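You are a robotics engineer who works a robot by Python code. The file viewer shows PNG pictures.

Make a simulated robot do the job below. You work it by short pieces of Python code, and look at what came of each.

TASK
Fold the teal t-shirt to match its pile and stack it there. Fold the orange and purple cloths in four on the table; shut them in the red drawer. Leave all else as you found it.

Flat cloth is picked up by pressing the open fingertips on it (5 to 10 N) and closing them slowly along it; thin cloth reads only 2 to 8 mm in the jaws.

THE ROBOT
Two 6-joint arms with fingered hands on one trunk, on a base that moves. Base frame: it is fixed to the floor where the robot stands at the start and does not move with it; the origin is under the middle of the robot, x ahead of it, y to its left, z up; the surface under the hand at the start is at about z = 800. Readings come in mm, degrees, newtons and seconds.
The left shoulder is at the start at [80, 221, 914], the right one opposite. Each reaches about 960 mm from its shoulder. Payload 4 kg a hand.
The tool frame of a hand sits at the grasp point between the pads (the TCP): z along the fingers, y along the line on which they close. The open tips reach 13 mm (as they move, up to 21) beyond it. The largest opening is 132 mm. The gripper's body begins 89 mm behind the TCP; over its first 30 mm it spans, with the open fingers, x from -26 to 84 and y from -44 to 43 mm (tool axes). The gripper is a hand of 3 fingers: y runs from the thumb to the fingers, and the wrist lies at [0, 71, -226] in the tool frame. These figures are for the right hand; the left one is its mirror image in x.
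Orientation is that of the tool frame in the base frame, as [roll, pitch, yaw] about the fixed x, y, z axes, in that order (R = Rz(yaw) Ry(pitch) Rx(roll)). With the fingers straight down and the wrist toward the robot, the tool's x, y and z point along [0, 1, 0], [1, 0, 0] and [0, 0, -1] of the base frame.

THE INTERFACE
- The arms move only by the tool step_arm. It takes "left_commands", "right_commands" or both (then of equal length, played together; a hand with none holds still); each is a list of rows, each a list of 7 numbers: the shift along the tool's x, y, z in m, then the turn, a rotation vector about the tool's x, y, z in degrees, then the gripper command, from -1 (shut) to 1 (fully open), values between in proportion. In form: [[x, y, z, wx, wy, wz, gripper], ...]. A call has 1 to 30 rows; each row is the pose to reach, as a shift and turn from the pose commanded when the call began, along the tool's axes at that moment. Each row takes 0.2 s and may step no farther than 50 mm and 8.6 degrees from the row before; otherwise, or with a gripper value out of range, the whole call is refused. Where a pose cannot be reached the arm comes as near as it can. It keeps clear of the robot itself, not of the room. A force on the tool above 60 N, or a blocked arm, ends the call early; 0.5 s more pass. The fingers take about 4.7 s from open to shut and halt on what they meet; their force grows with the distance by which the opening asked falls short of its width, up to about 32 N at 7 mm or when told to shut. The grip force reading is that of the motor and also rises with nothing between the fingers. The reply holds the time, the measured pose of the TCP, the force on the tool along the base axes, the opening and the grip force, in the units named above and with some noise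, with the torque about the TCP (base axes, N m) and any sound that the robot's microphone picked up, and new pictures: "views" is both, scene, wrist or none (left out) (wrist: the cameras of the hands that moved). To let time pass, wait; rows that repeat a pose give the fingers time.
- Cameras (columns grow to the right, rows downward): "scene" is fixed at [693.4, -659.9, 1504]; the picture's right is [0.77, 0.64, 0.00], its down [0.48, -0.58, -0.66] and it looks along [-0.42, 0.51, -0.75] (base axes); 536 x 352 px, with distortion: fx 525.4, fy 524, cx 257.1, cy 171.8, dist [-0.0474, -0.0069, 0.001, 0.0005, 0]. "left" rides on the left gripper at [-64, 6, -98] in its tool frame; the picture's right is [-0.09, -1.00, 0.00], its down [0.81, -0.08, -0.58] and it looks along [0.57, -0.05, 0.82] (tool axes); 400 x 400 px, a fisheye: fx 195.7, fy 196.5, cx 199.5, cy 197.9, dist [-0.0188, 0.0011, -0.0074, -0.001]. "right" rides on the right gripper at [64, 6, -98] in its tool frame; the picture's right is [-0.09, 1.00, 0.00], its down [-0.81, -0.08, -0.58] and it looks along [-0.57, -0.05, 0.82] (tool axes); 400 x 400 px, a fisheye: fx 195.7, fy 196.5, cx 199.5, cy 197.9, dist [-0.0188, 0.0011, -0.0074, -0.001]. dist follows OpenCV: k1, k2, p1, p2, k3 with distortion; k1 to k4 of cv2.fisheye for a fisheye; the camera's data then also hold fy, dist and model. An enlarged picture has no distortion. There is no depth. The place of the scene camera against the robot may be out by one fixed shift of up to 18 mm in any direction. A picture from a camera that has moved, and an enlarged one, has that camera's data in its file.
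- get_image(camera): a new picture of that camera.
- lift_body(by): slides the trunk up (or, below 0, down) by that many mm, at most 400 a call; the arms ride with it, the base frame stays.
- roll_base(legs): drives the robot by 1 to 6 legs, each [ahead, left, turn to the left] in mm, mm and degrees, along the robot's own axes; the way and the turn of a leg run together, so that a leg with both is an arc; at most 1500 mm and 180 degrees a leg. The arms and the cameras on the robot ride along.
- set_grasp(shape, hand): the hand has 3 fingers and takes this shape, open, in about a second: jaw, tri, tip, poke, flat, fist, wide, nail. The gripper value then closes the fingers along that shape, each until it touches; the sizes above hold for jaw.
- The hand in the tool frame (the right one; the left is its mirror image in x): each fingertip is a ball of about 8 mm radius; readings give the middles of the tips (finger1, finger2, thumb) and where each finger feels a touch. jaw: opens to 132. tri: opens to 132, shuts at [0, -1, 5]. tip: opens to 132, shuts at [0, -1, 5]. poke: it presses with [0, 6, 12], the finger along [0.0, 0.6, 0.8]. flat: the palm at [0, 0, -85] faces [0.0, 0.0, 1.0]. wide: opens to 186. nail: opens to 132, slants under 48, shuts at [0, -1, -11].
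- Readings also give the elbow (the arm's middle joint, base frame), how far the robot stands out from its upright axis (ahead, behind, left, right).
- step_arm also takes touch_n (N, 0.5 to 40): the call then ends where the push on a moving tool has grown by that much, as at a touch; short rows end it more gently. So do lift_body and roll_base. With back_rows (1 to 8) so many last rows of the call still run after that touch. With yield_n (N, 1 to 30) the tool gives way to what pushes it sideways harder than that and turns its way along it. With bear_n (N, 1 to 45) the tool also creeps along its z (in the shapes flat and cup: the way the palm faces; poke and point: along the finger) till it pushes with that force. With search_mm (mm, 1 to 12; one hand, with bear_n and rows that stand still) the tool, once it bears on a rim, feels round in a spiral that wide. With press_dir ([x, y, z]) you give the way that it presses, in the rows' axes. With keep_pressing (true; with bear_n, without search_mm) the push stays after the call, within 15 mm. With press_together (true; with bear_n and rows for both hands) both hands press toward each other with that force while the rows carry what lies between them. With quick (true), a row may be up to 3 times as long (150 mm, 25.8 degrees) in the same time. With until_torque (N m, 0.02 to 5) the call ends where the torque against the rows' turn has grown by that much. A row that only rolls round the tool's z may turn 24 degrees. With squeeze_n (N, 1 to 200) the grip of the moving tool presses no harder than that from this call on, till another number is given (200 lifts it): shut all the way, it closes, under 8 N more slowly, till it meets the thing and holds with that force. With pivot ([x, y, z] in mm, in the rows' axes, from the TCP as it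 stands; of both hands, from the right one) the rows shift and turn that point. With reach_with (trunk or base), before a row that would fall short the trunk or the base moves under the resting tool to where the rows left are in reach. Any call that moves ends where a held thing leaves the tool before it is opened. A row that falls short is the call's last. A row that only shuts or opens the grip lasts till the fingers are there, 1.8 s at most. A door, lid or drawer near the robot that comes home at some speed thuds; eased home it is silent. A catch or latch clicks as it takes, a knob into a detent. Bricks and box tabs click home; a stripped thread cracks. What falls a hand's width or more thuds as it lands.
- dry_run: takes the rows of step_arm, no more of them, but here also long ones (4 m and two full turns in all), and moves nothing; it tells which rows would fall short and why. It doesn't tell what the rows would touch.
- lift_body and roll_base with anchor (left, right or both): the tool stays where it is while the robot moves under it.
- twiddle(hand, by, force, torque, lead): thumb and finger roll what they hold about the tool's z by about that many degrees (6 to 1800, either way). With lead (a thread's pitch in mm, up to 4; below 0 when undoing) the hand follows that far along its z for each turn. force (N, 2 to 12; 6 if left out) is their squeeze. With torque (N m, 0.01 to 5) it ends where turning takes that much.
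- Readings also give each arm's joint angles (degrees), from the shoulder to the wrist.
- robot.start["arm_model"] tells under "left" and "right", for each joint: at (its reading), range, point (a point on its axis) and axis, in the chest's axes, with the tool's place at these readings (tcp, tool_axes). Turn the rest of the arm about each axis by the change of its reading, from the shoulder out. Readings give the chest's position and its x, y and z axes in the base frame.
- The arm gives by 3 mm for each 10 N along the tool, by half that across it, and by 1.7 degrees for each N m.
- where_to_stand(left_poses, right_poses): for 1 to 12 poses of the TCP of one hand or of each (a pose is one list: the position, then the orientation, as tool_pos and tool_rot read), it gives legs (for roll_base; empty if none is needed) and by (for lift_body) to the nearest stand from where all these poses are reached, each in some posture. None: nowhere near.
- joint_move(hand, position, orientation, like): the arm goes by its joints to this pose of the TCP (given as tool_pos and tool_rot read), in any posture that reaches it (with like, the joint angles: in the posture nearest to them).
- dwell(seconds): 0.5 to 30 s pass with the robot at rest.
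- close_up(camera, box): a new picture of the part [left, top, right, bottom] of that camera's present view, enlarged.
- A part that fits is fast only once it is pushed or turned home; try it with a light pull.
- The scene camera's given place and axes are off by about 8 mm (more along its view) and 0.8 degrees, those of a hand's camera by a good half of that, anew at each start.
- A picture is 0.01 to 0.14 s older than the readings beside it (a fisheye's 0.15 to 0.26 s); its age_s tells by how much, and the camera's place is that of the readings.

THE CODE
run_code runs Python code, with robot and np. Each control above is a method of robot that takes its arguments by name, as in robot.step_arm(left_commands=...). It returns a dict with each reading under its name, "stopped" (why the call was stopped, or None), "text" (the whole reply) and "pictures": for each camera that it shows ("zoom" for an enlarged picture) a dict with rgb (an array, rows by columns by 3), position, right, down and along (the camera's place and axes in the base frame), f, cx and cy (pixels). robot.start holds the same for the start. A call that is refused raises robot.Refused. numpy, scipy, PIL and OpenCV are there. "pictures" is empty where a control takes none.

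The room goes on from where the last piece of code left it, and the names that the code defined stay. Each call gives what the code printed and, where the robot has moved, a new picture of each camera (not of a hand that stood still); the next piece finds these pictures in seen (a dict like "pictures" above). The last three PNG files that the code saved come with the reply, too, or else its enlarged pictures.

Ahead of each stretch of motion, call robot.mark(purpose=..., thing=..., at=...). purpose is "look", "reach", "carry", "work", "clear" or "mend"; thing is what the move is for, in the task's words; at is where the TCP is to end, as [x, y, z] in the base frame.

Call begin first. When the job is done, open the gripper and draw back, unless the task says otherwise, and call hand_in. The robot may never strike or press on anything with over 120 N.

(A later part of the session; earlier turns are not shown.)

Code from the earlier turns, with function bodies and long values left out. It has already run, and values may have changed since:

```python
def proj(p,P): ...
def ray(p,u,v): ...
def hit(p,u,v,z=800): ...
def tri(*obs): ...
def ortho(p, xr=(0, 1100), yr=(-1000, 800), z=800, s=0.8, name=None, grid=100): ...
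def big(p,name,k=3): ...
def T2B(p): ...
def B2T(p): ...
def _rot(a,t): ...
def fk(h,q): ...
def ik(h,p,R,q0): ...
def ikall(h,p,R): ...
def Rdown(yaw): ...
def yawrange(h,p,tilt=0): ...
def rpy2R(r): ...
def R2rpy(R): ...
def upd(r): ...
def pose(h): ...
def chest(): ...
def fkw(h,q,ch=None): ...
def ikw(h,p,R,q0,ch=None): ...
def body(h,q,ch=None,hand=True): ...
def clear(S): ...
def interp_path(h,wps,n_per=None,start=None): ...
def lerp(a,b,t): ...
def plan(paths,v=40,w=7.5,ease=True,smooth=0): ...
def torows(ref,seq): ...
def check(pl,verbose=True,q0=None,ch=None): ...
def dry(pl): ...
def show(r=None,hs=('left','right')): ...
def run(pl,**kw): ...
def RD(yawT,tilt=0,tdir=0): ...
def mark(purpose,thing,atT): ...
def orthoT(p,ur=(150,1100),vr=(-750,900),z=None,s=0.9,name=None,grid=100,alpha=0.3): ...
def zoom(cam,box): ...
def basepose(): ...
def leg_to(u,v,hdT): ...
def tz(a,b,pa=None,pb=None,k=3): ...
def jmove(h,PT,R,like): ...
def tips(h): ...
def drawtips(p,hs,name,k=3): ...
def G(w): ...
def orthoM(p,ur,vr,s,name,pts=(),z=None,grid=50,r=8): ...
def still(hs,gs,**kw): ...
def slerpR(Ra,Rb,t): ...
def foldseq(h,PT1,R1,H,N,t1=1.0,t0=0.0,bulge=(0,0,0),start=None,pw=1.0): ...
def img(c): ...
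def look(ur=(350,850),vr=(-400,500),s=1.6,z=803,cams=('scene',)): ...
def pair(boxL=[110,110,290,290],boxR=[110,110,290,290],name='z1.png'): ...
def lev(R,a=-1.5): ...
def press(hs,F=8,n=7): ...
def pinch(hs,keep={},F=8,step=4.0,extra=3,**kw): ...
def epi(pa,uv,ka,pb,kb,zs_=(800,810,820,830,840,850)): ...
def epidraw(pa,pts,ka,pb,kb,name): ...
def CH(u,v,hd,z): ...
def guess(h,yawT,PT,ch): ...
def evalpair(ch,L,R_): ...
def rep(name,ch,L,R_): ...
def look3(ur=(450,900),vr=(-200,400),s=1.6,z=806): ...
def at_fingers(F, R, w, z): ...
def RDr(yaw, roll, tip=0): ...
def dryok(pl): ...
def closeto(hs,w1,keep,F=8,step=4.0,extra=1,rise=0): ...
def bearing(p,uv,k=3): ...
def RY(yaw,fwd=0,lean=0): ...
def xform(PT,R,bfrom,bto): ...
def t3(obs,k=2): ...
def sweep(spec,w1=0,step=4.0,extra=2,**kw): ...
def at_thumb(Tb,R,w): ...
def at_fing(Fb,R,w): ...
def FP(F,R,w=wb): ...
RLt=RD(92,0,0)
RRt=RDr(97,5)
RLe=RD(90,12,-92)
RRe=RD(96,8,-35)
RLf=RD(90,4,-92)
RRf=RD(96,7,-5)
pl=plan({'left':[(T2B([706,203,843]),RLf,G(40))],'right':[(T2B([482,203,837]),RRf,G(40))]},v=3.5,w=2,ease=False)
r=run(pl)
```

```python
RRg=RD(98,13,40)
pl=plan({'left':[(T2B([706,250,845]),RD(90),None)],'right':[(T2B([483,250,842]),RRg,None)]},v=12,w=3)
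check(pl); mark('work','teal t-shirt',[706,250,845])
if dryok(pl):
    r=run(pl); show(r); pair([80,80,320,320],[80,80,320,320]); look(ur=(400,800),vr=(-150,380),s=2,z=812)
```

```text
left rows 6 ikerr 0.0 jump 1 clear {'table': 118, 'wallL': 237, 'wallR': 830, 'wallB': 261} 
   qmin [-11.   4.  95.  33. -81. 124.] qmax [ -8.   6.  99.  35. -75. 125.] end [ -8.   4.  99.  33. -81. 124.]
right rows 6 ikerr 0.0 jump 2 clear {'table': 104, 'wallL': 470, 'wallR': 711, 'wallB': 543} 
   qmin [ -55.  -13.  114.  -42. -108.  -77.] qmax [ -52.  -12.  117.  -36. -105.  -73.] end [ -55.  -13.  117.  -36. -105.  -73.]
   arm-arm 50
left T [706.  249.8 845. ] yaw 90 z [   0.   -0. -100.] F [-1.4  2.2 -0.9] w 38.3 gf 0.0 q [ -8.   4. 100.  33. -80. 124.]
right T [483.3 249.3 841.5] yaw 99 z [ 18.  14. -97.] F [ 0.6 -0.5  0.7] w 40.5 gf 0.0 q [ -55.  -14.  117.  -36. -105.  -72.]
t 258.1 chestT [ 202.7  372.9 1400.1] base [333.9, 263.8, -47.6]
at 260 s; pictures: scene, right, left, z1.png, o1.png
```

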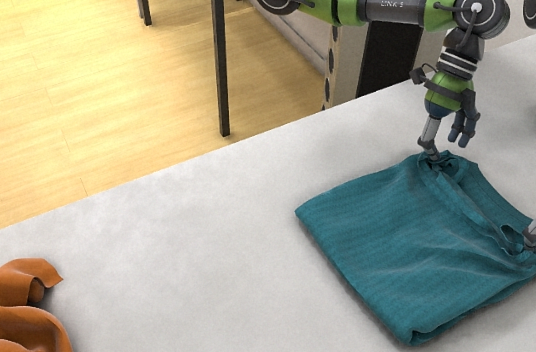

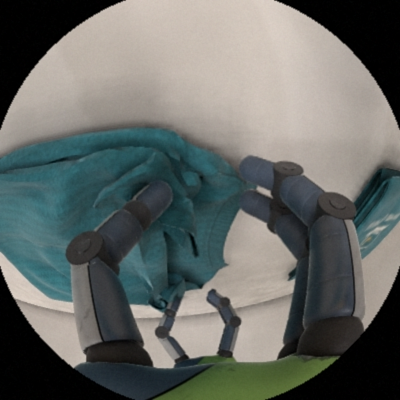

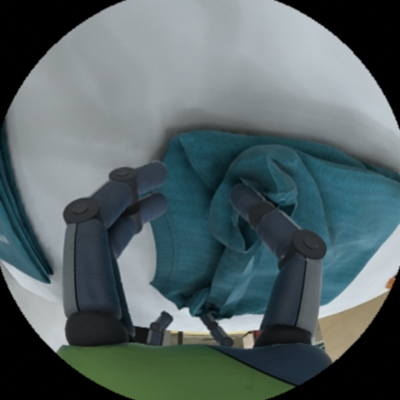

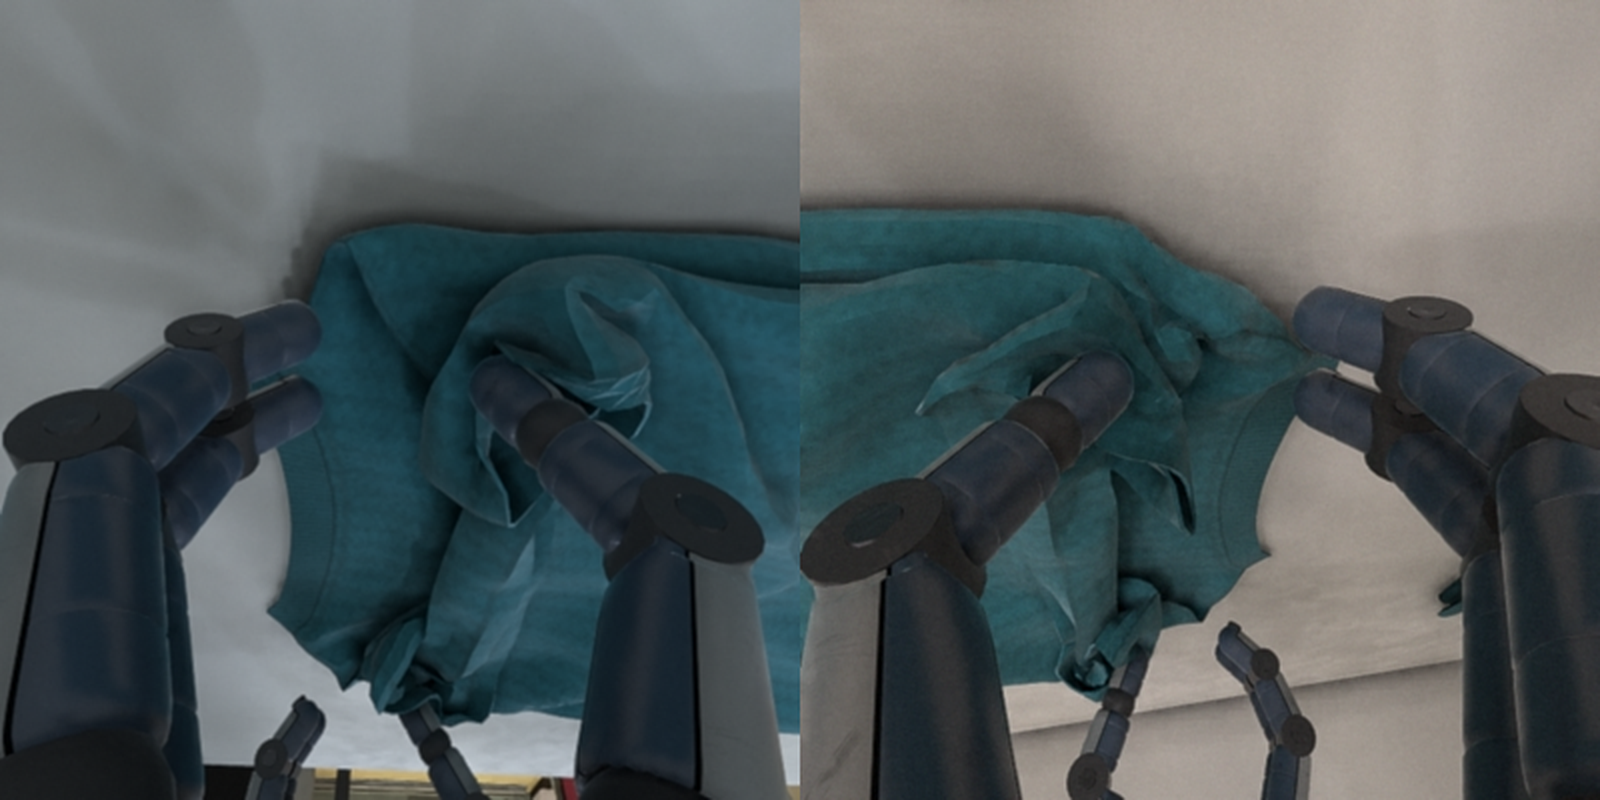

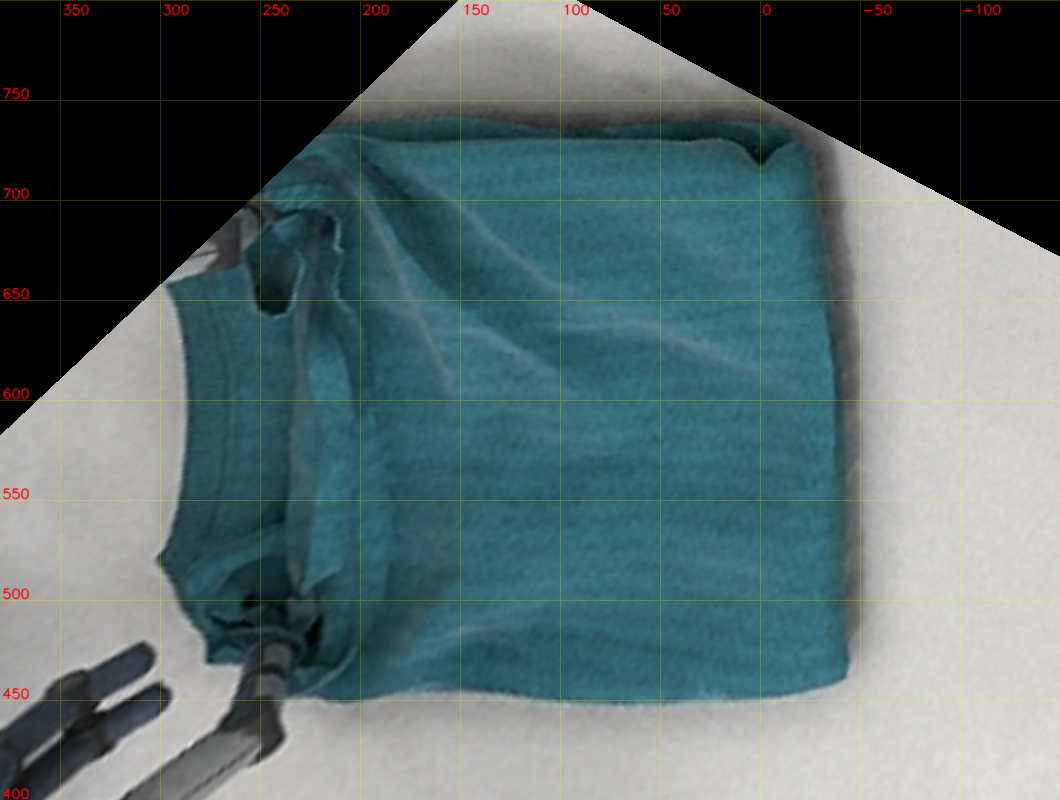

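```python
RRg2=RD(98,17,48)
pl=plan({'left':[(T2B([710,280,841]),None,None),(T2B([712,312,840]),None,None),(T2B([712,305,885]),None,None),(T2B([700,205,945]),RD(92,3,-90),G(44))],
         'right':[(T2B([480,278,840]),RRg2,None),(T2B([479,306,840]),None,None),(T2B([483,297,888]),None,None),(T2B([500,195,945]),RDr(98,10),G(44))]},v=19,smooth=1)
check(pl); mark('work','teal t-shirt',[700,205,945])
if dryok(pl):
    r=run(pl); show(r); look3(ur=(400,800),vr=(-100,380),s=2.2,z=815)
```

```text
left rows 14 ikerr 0.0 jump 2 clear {'table': 115, 'wallL': 230, 'wallR': 826, 'wallB': 256} 
   qmin [-13.   1. 100.  32. -90. 118.] qmax [ -0.  10. 109.  36. -81. 137.] end [-13.  10. 109.  32. -88. 137.]
right rows 14 ikerr 1.7 jump 3 clear {'table': 99, 'wallL': 434, 'wallR': 709, 'wallB': 531} 
   qmin [ -61.  -14.  116.  -46. -115.  -93.] qmax [ -48.   -9.  129.  -32. -104.  -66.] end [ -48.   -9.  129.  -46. -115.  -93.]
   arm-arm 64
left T [700.2 204.6 944.8] yaw 92 z [  -0.   -5. -100.] F [-1.7  2.8 -0.9] w 42.0 gf 0.1 q [-13.  10. 109.  32. -89. 137.]
right T [500.7 194.5 944.4] yaw 98 z [ 18.   3. -98.] F [ 0.7 -0.1  1.1] w 44.0 gf 0.1 q [ -49.   -9.  130.  -46. -115.  -93.]
t 264.8 chestT [ 202.9  372.6 1400.1] base [333.9, 263.8, -47.6]
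at 265 s; pictures: scene, right, left, o1.png, o2.png, o3.png
```

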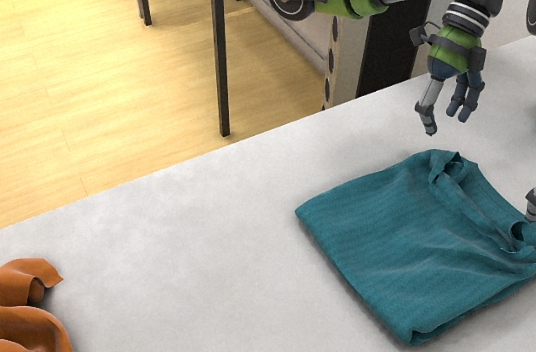

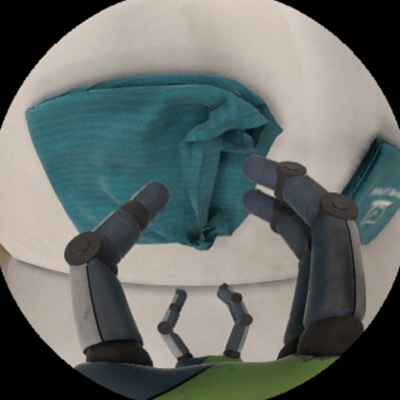

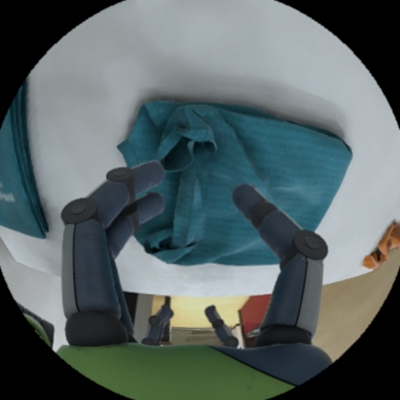

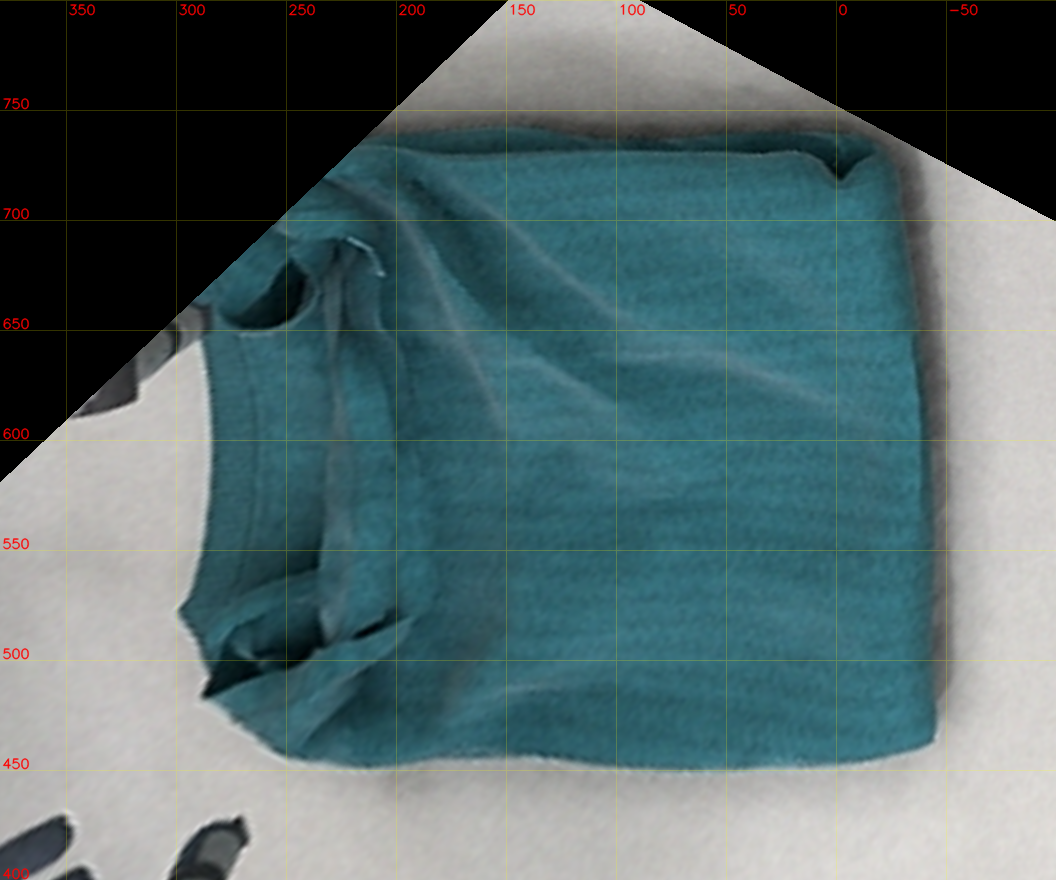

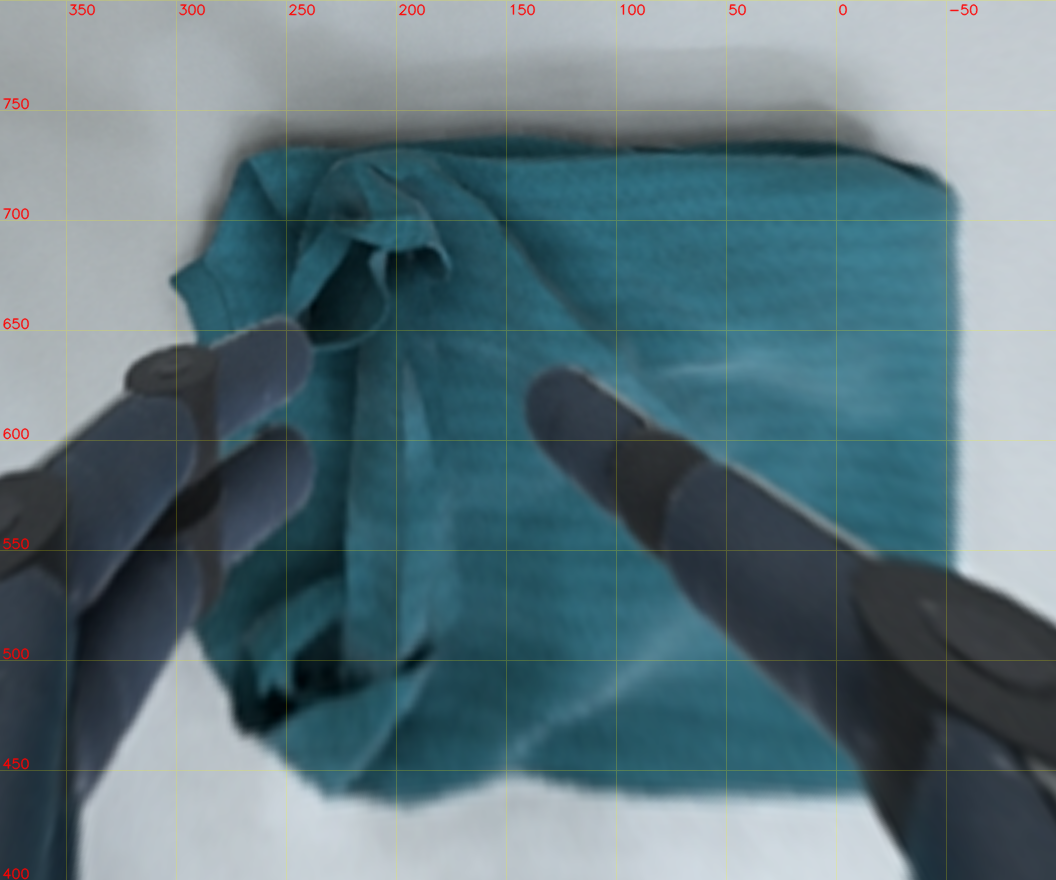

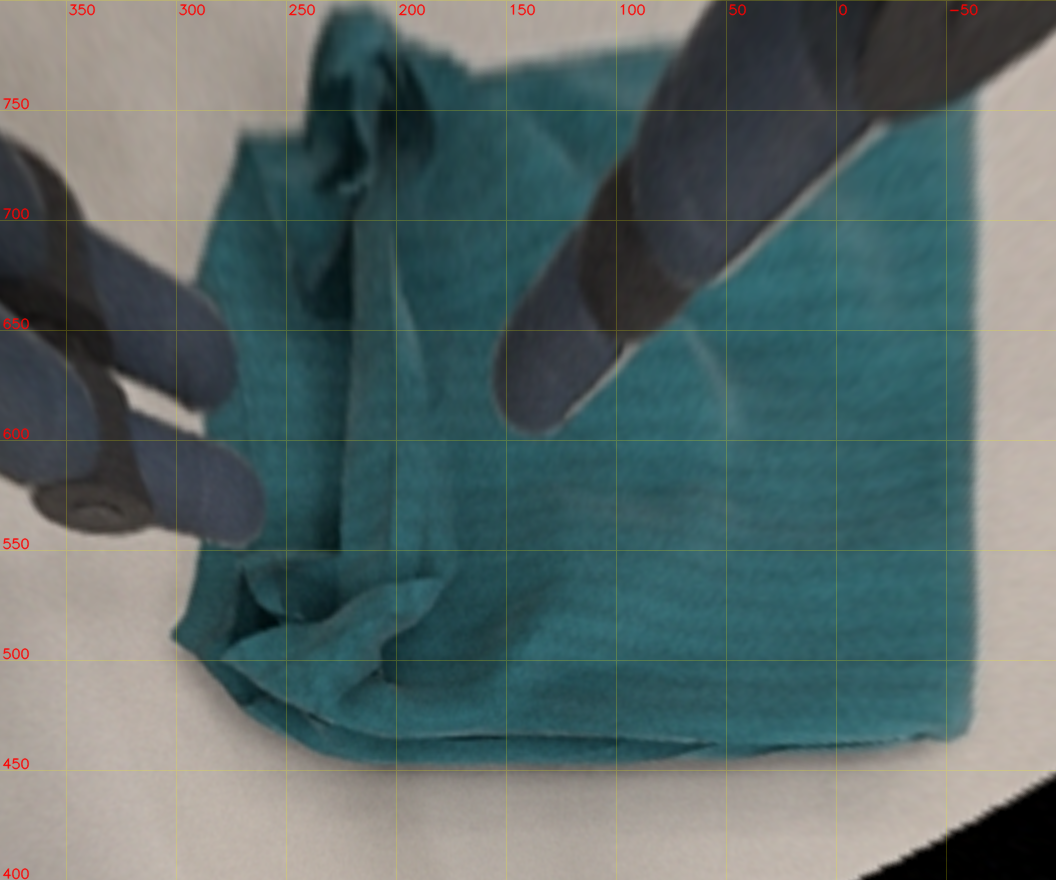

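```python
Zs=zoom('scene',[400,140,536,280]); Zl=zoom('left',[110,95,280,265]); Zr=zoom('right',[140,85,310,255])
big(Zs,'z1.png',2); big(Zl,'z2.png',2); big(Zr,'z3.png',2)
```

```text
at 265 s; pictures: z1.png, z2.png, z3.png
```

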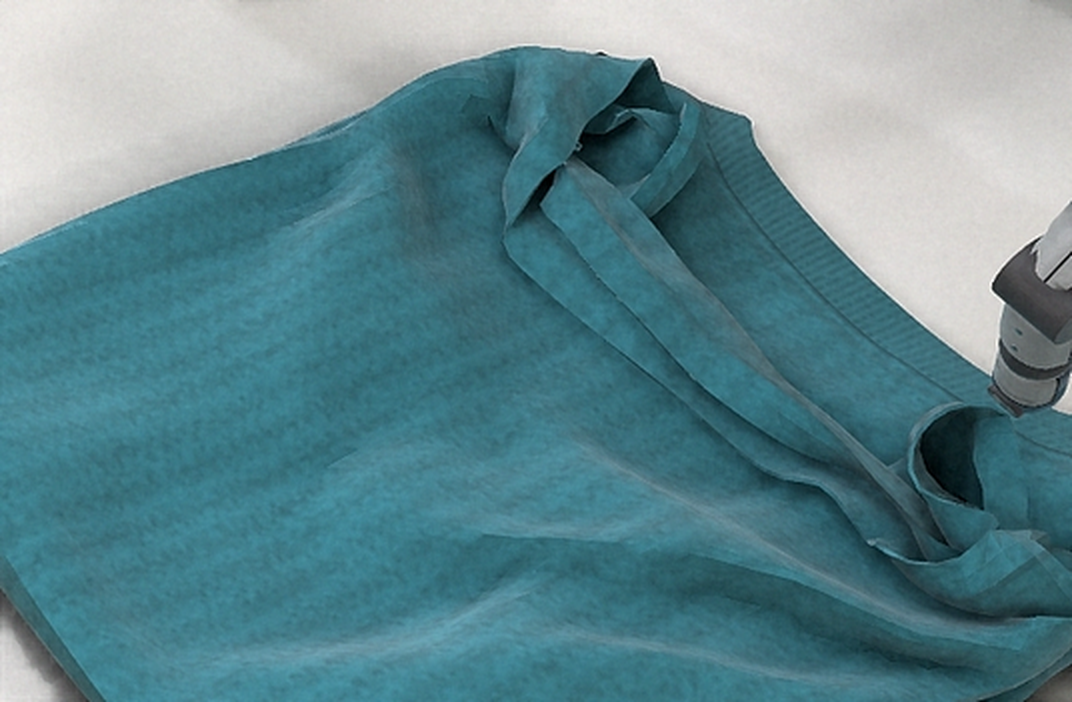

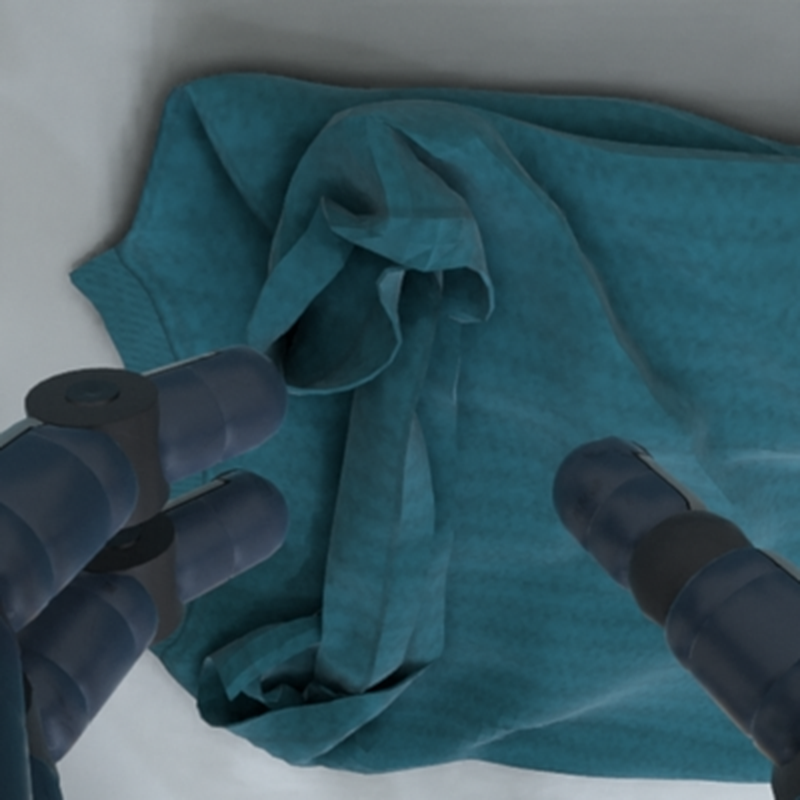

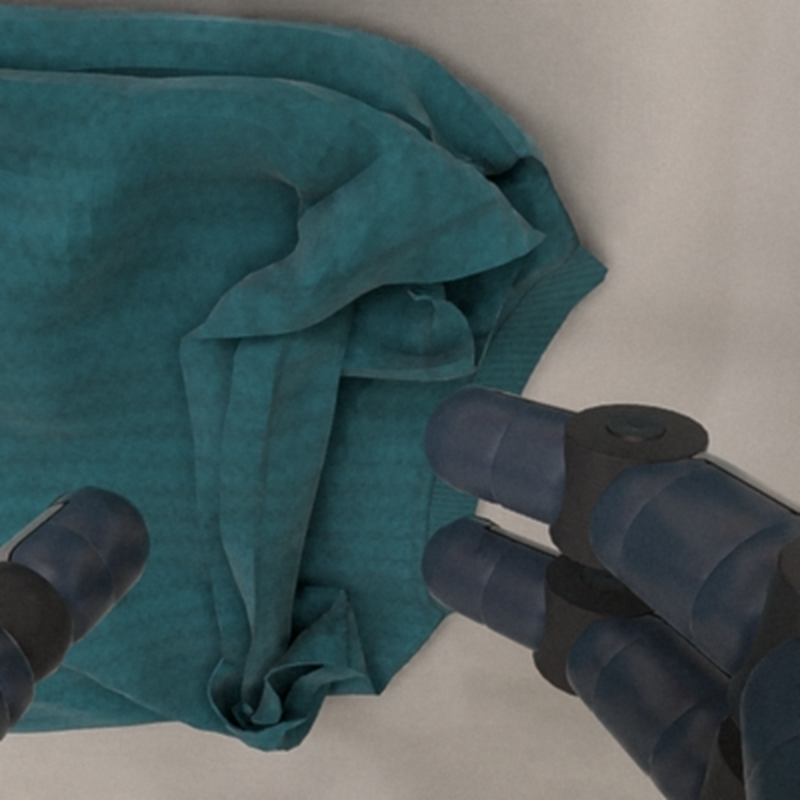

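```python
print('far',t3([(Zs,(870,543)),(Zl,(490,320)),(Zr,(208,690))]),t3([(Zl,(490,320)),(Zr,(208,690))]))
print('near',t3([(Zs,(504,235)),(Zl,(441,657)),(Zr,(181,340))]))
print('near tip',t3([(Zs,(652,58)),(Zl,(197,700)),(Zr,(543,237))]))
print('collar',t3([(Zl,(70,273)),(Zr,(378,695))]) )
print('kink',t3([(Zs,(820,483)),(Zl,(456,385))]))
print('far top',t3([(Zl,(322,200)),(Zr,(275,750))]))
```

```text
far (array([687., 182., 849.]), array([1.6, 0.9, 1.5])) (array([686., 182., 850.]), array([0.6, 0.6]))
near (array([532., 174., 829.]), array([1.5, 1.2, 1.1]))
near tip (array([495., 273., 830.]), array([2.8, 3.2, 0.7]))
collar (array([691., 272., 854.]), array([14.7, 14.7]))
kink (array([662., 187., 843.]), array([0.1, 0.1]))
far top (array([716., 220., 863.]), array([6.6, 6.6]))
at 265 s; pictures: none, as the robot has not moved
```

```python
RLs=RD(90,10,90); RRs=RD(98,18,55); w=44
def TP(T,R,w=44): return T2B(at_thumb(T,R,w))
pl=plan({'left':[(TP([676,142,872],RLs),RLs,None),(TP([676,152,839],RLs),None,None),(TP([684,215,838],RLs),None,None),(TP([694,255,836],RLs),None,None),(TP([700,292,834],RLs),None,None),(TP([700,292,870],RLs),None,None),(T2B([695,215,935]),RD(92,3,-90),None)],
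         'right':[(TP([524,128,862],RRs),RRs,None),(TP([525,138,826],RRs),None,None),(TP([523,195,826],RRs),None,None),(TP([518,240,827],RRs),None,None),(TP([514,285,828],RRs),None,None),(TP([512,280,868],RRs),None,None),(T2B([500,195,935]),RDr(98,10),None)]},v=21,smooth=1)
check(pl); mark('work','teal t-shirt',at_thumb([700,292,834],RLs,44))
print(dryok(pl)); print([round(B2T(a[0])[1]) for a in pl['left']])
```

```text
left rows 23 ikerr 0.0 jump 4 clear {'table': 117, 'wallL': 235, 'wallR': 769, 'wallB': 268} 
   qmin [-22.   1.  93.  20. -94. 124.] qmax [ -5.  13. 110.  32. -82. 139.] end [-12.   7. 110.  32. -88. 136.]
right rows 23 ikerr 0.0 jump 5 clear {'table': 96, 'wallL': 435, 'wallR': 722, 'wallB': 513} 
   qmin [ -58.  -14.  112.  -46. -114.  -93.] qmax [-31.  -7. 129. -27. -93. -69.] end [ -49.   -9.  128.  -46. -114.  -92.]
   arm-arm 34
True
[200, 193, 185, 178, 176, 181, 194, 212, 232, 251, 269, 287, 304, 317, 321, 318, 306, 289, 272, 255, 238, 224, 215]
at 265 s; pictures: scene
```

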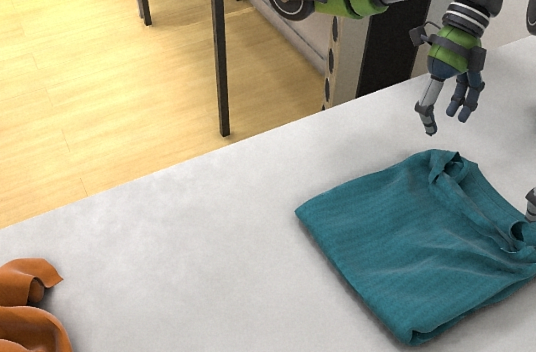

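```python
k=11; pl_rest={h:pl[h][k:] for h in pl}
r=run({h:pl[h][:k] for h in pl}); show(r); pair([80,80,320,320],[80,80,320,320]); look(ur=(400,800),vr=(-150,380),s=2,z=812)
```

```text
left T [689.8 269.2 845.8] yaw 90 z [  0.  17. -99.] F [-0.9  1.7 -0.3] w 42.0 gf 0.1 q [-12.   4. 102.  24. -86. 129.]
right T [513.1 251.6 837.9] yaw 99 z [ 17.  25. -95.] F [ 1.1 -0.8  0.6] w 44.4 gf 0.0 q [ -49.  -11.  115.  -30. -100.  -76.]
t 267.6 chestT [ 202.8  372.5 1400.1] base [333.9, 263.8, -47.6]
at 270 s; pictures: scene, right, left, z1.png, o1.png
```

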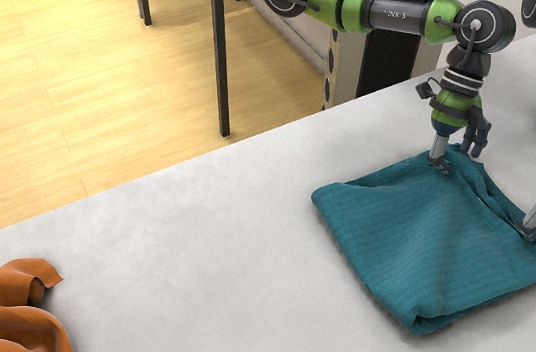

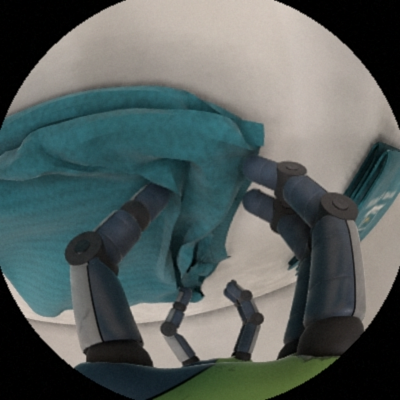

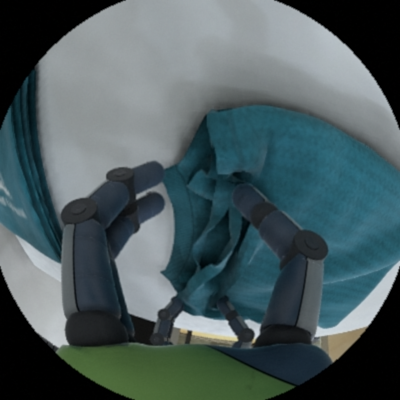

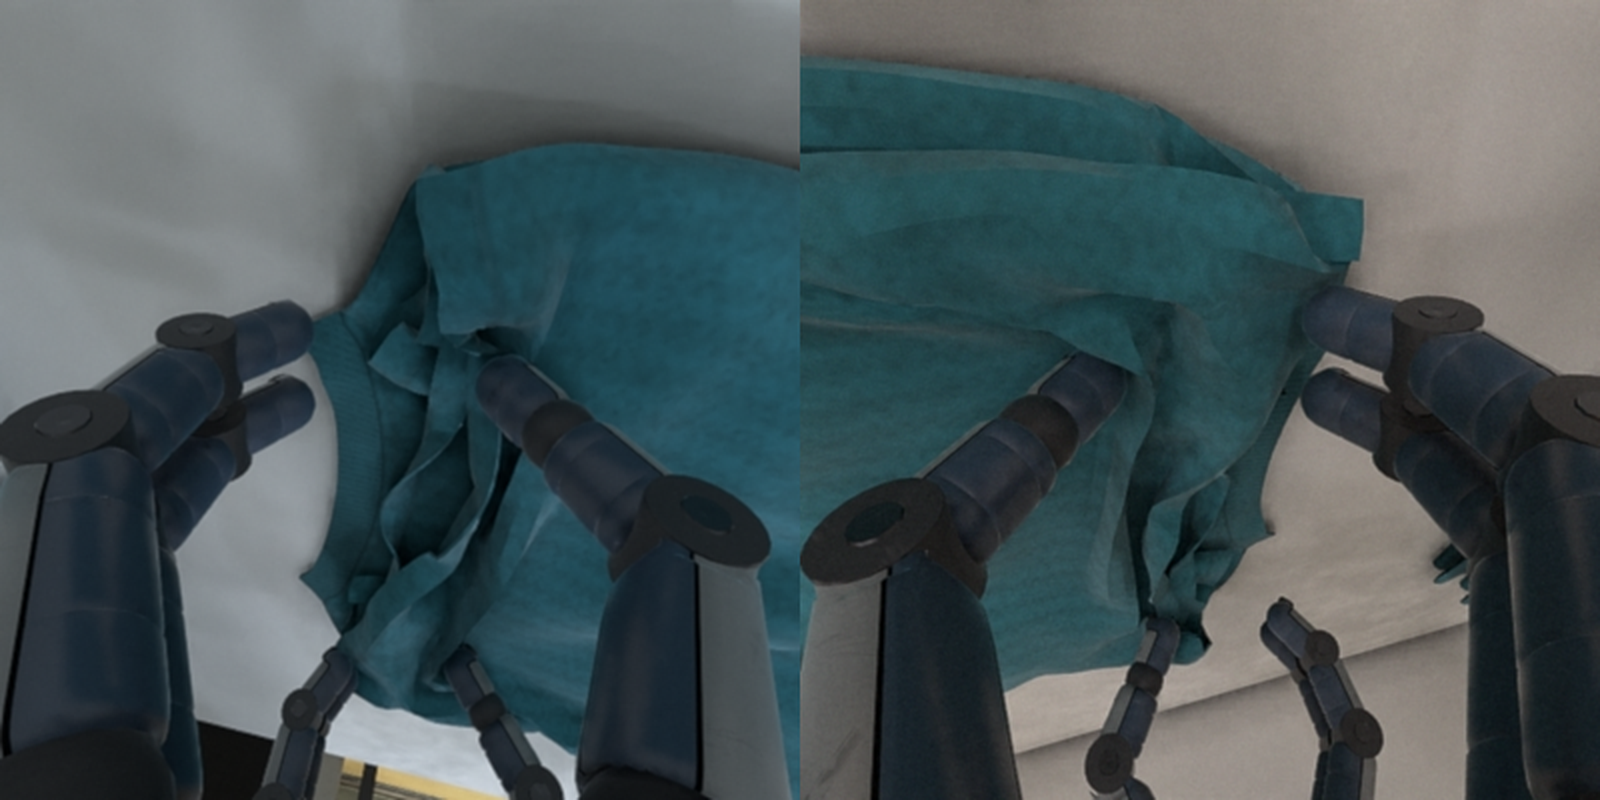

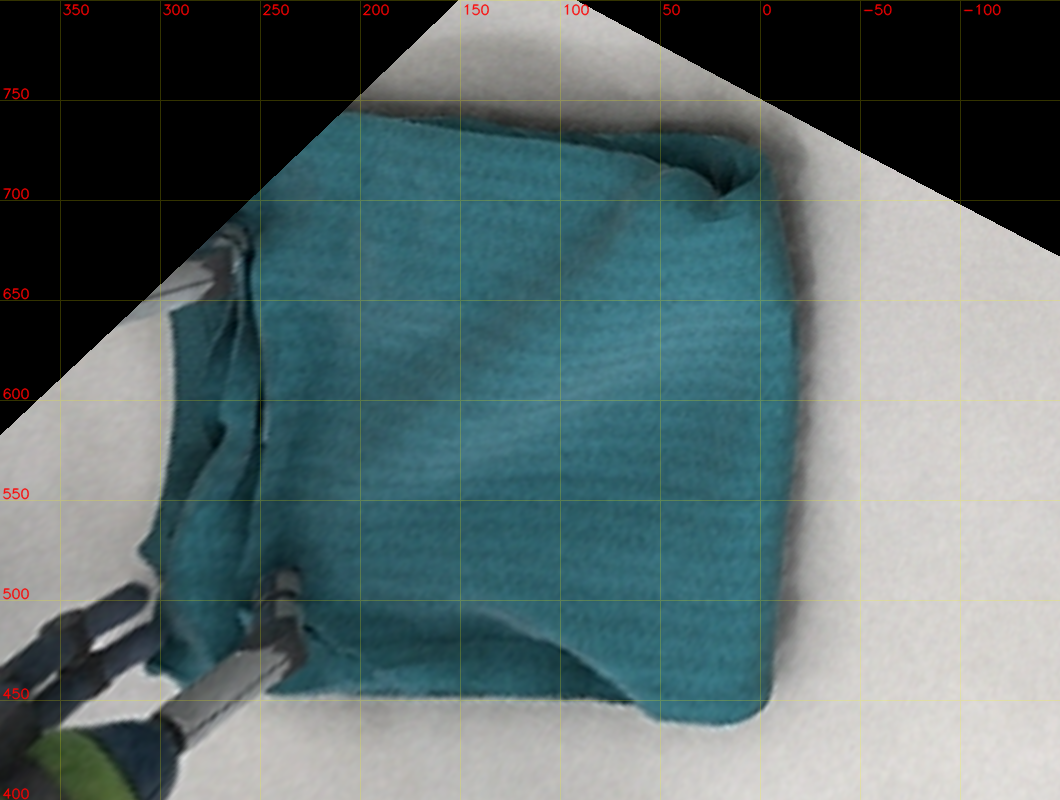

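```python
pL,RL=pose('left'); pR,RR=pose('right'); L0=B2T(pL); R0=B2T(pR)
pl=plan({'left':[(T2B(L0+[0,2,16]),None,None),(T2B(L0+[2,26,32]),None,None),(T2B(L0+[3,22,62]),None,None),(T2B([695,200,945]),RD(92,3,-90),None)],
         'right':[(T2B(R0+[2,-3,16]),None,None),(T2B(R0+[2,0,36]),None,None),(T2B(R0+[0,-5,66]),None,None),(T2B([503,170,945]),RDr(98,10),None)]},v=20,smooth=1)
check(pl); mark('clear','teal t-shirt',[695,200,945])
if dryok(pl):
    r=run(pl); show(r); look3(ur=(400,800),vr=(-100,380),s=2.2,z=818)
```

```text
left rows 10 ikerr 0.0 jump 3 clear {'table': 128, 'wallL': 237, 'wallR': 821, 'wallB': 273} 
   qmin [-14.   3. 103.  24. -95. 129.] qmax [ -9.   9. 110.  31. -88. 138.] end [-14.   9. 109.  31. -88. 138.]
right rows 10 ikerr 0.0 jump 3 clear {'table': 108, 'wallL': 494, 'wallR': 724, 'wallB': 516} 
   qmin [ -48.  -11.  116.  -45. -113.  -96.] qmax [ -44.   -9.  130.  -30. -101.  -77.] end [ -44.   -9.  130.  -45. -112.  -96.]
   arm-arm 51
left T [695.1 200.  945.1] yaw 92 z [  -0.   -5. -100.] F [-0.8  3.  -0.2] w 42.0 gf 0.1 q [-14.   9. 110.  31. -88. 138.]
right T [502.6 169.9 945.2] yaw 98 z [ 17.   3. -99.] F [ 0.6 -0.2  0.9] w 44.0 gf 0.1 q [ -44.  -10.  131.  -45. -113.  -96.]
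t 273.5 chestT [ 202.8  372.6 1400.1] base [333.9, 263.8, -47.6]
at 273 s; pictures: scene, right, left, o1.png, o2.png, o3.png
```

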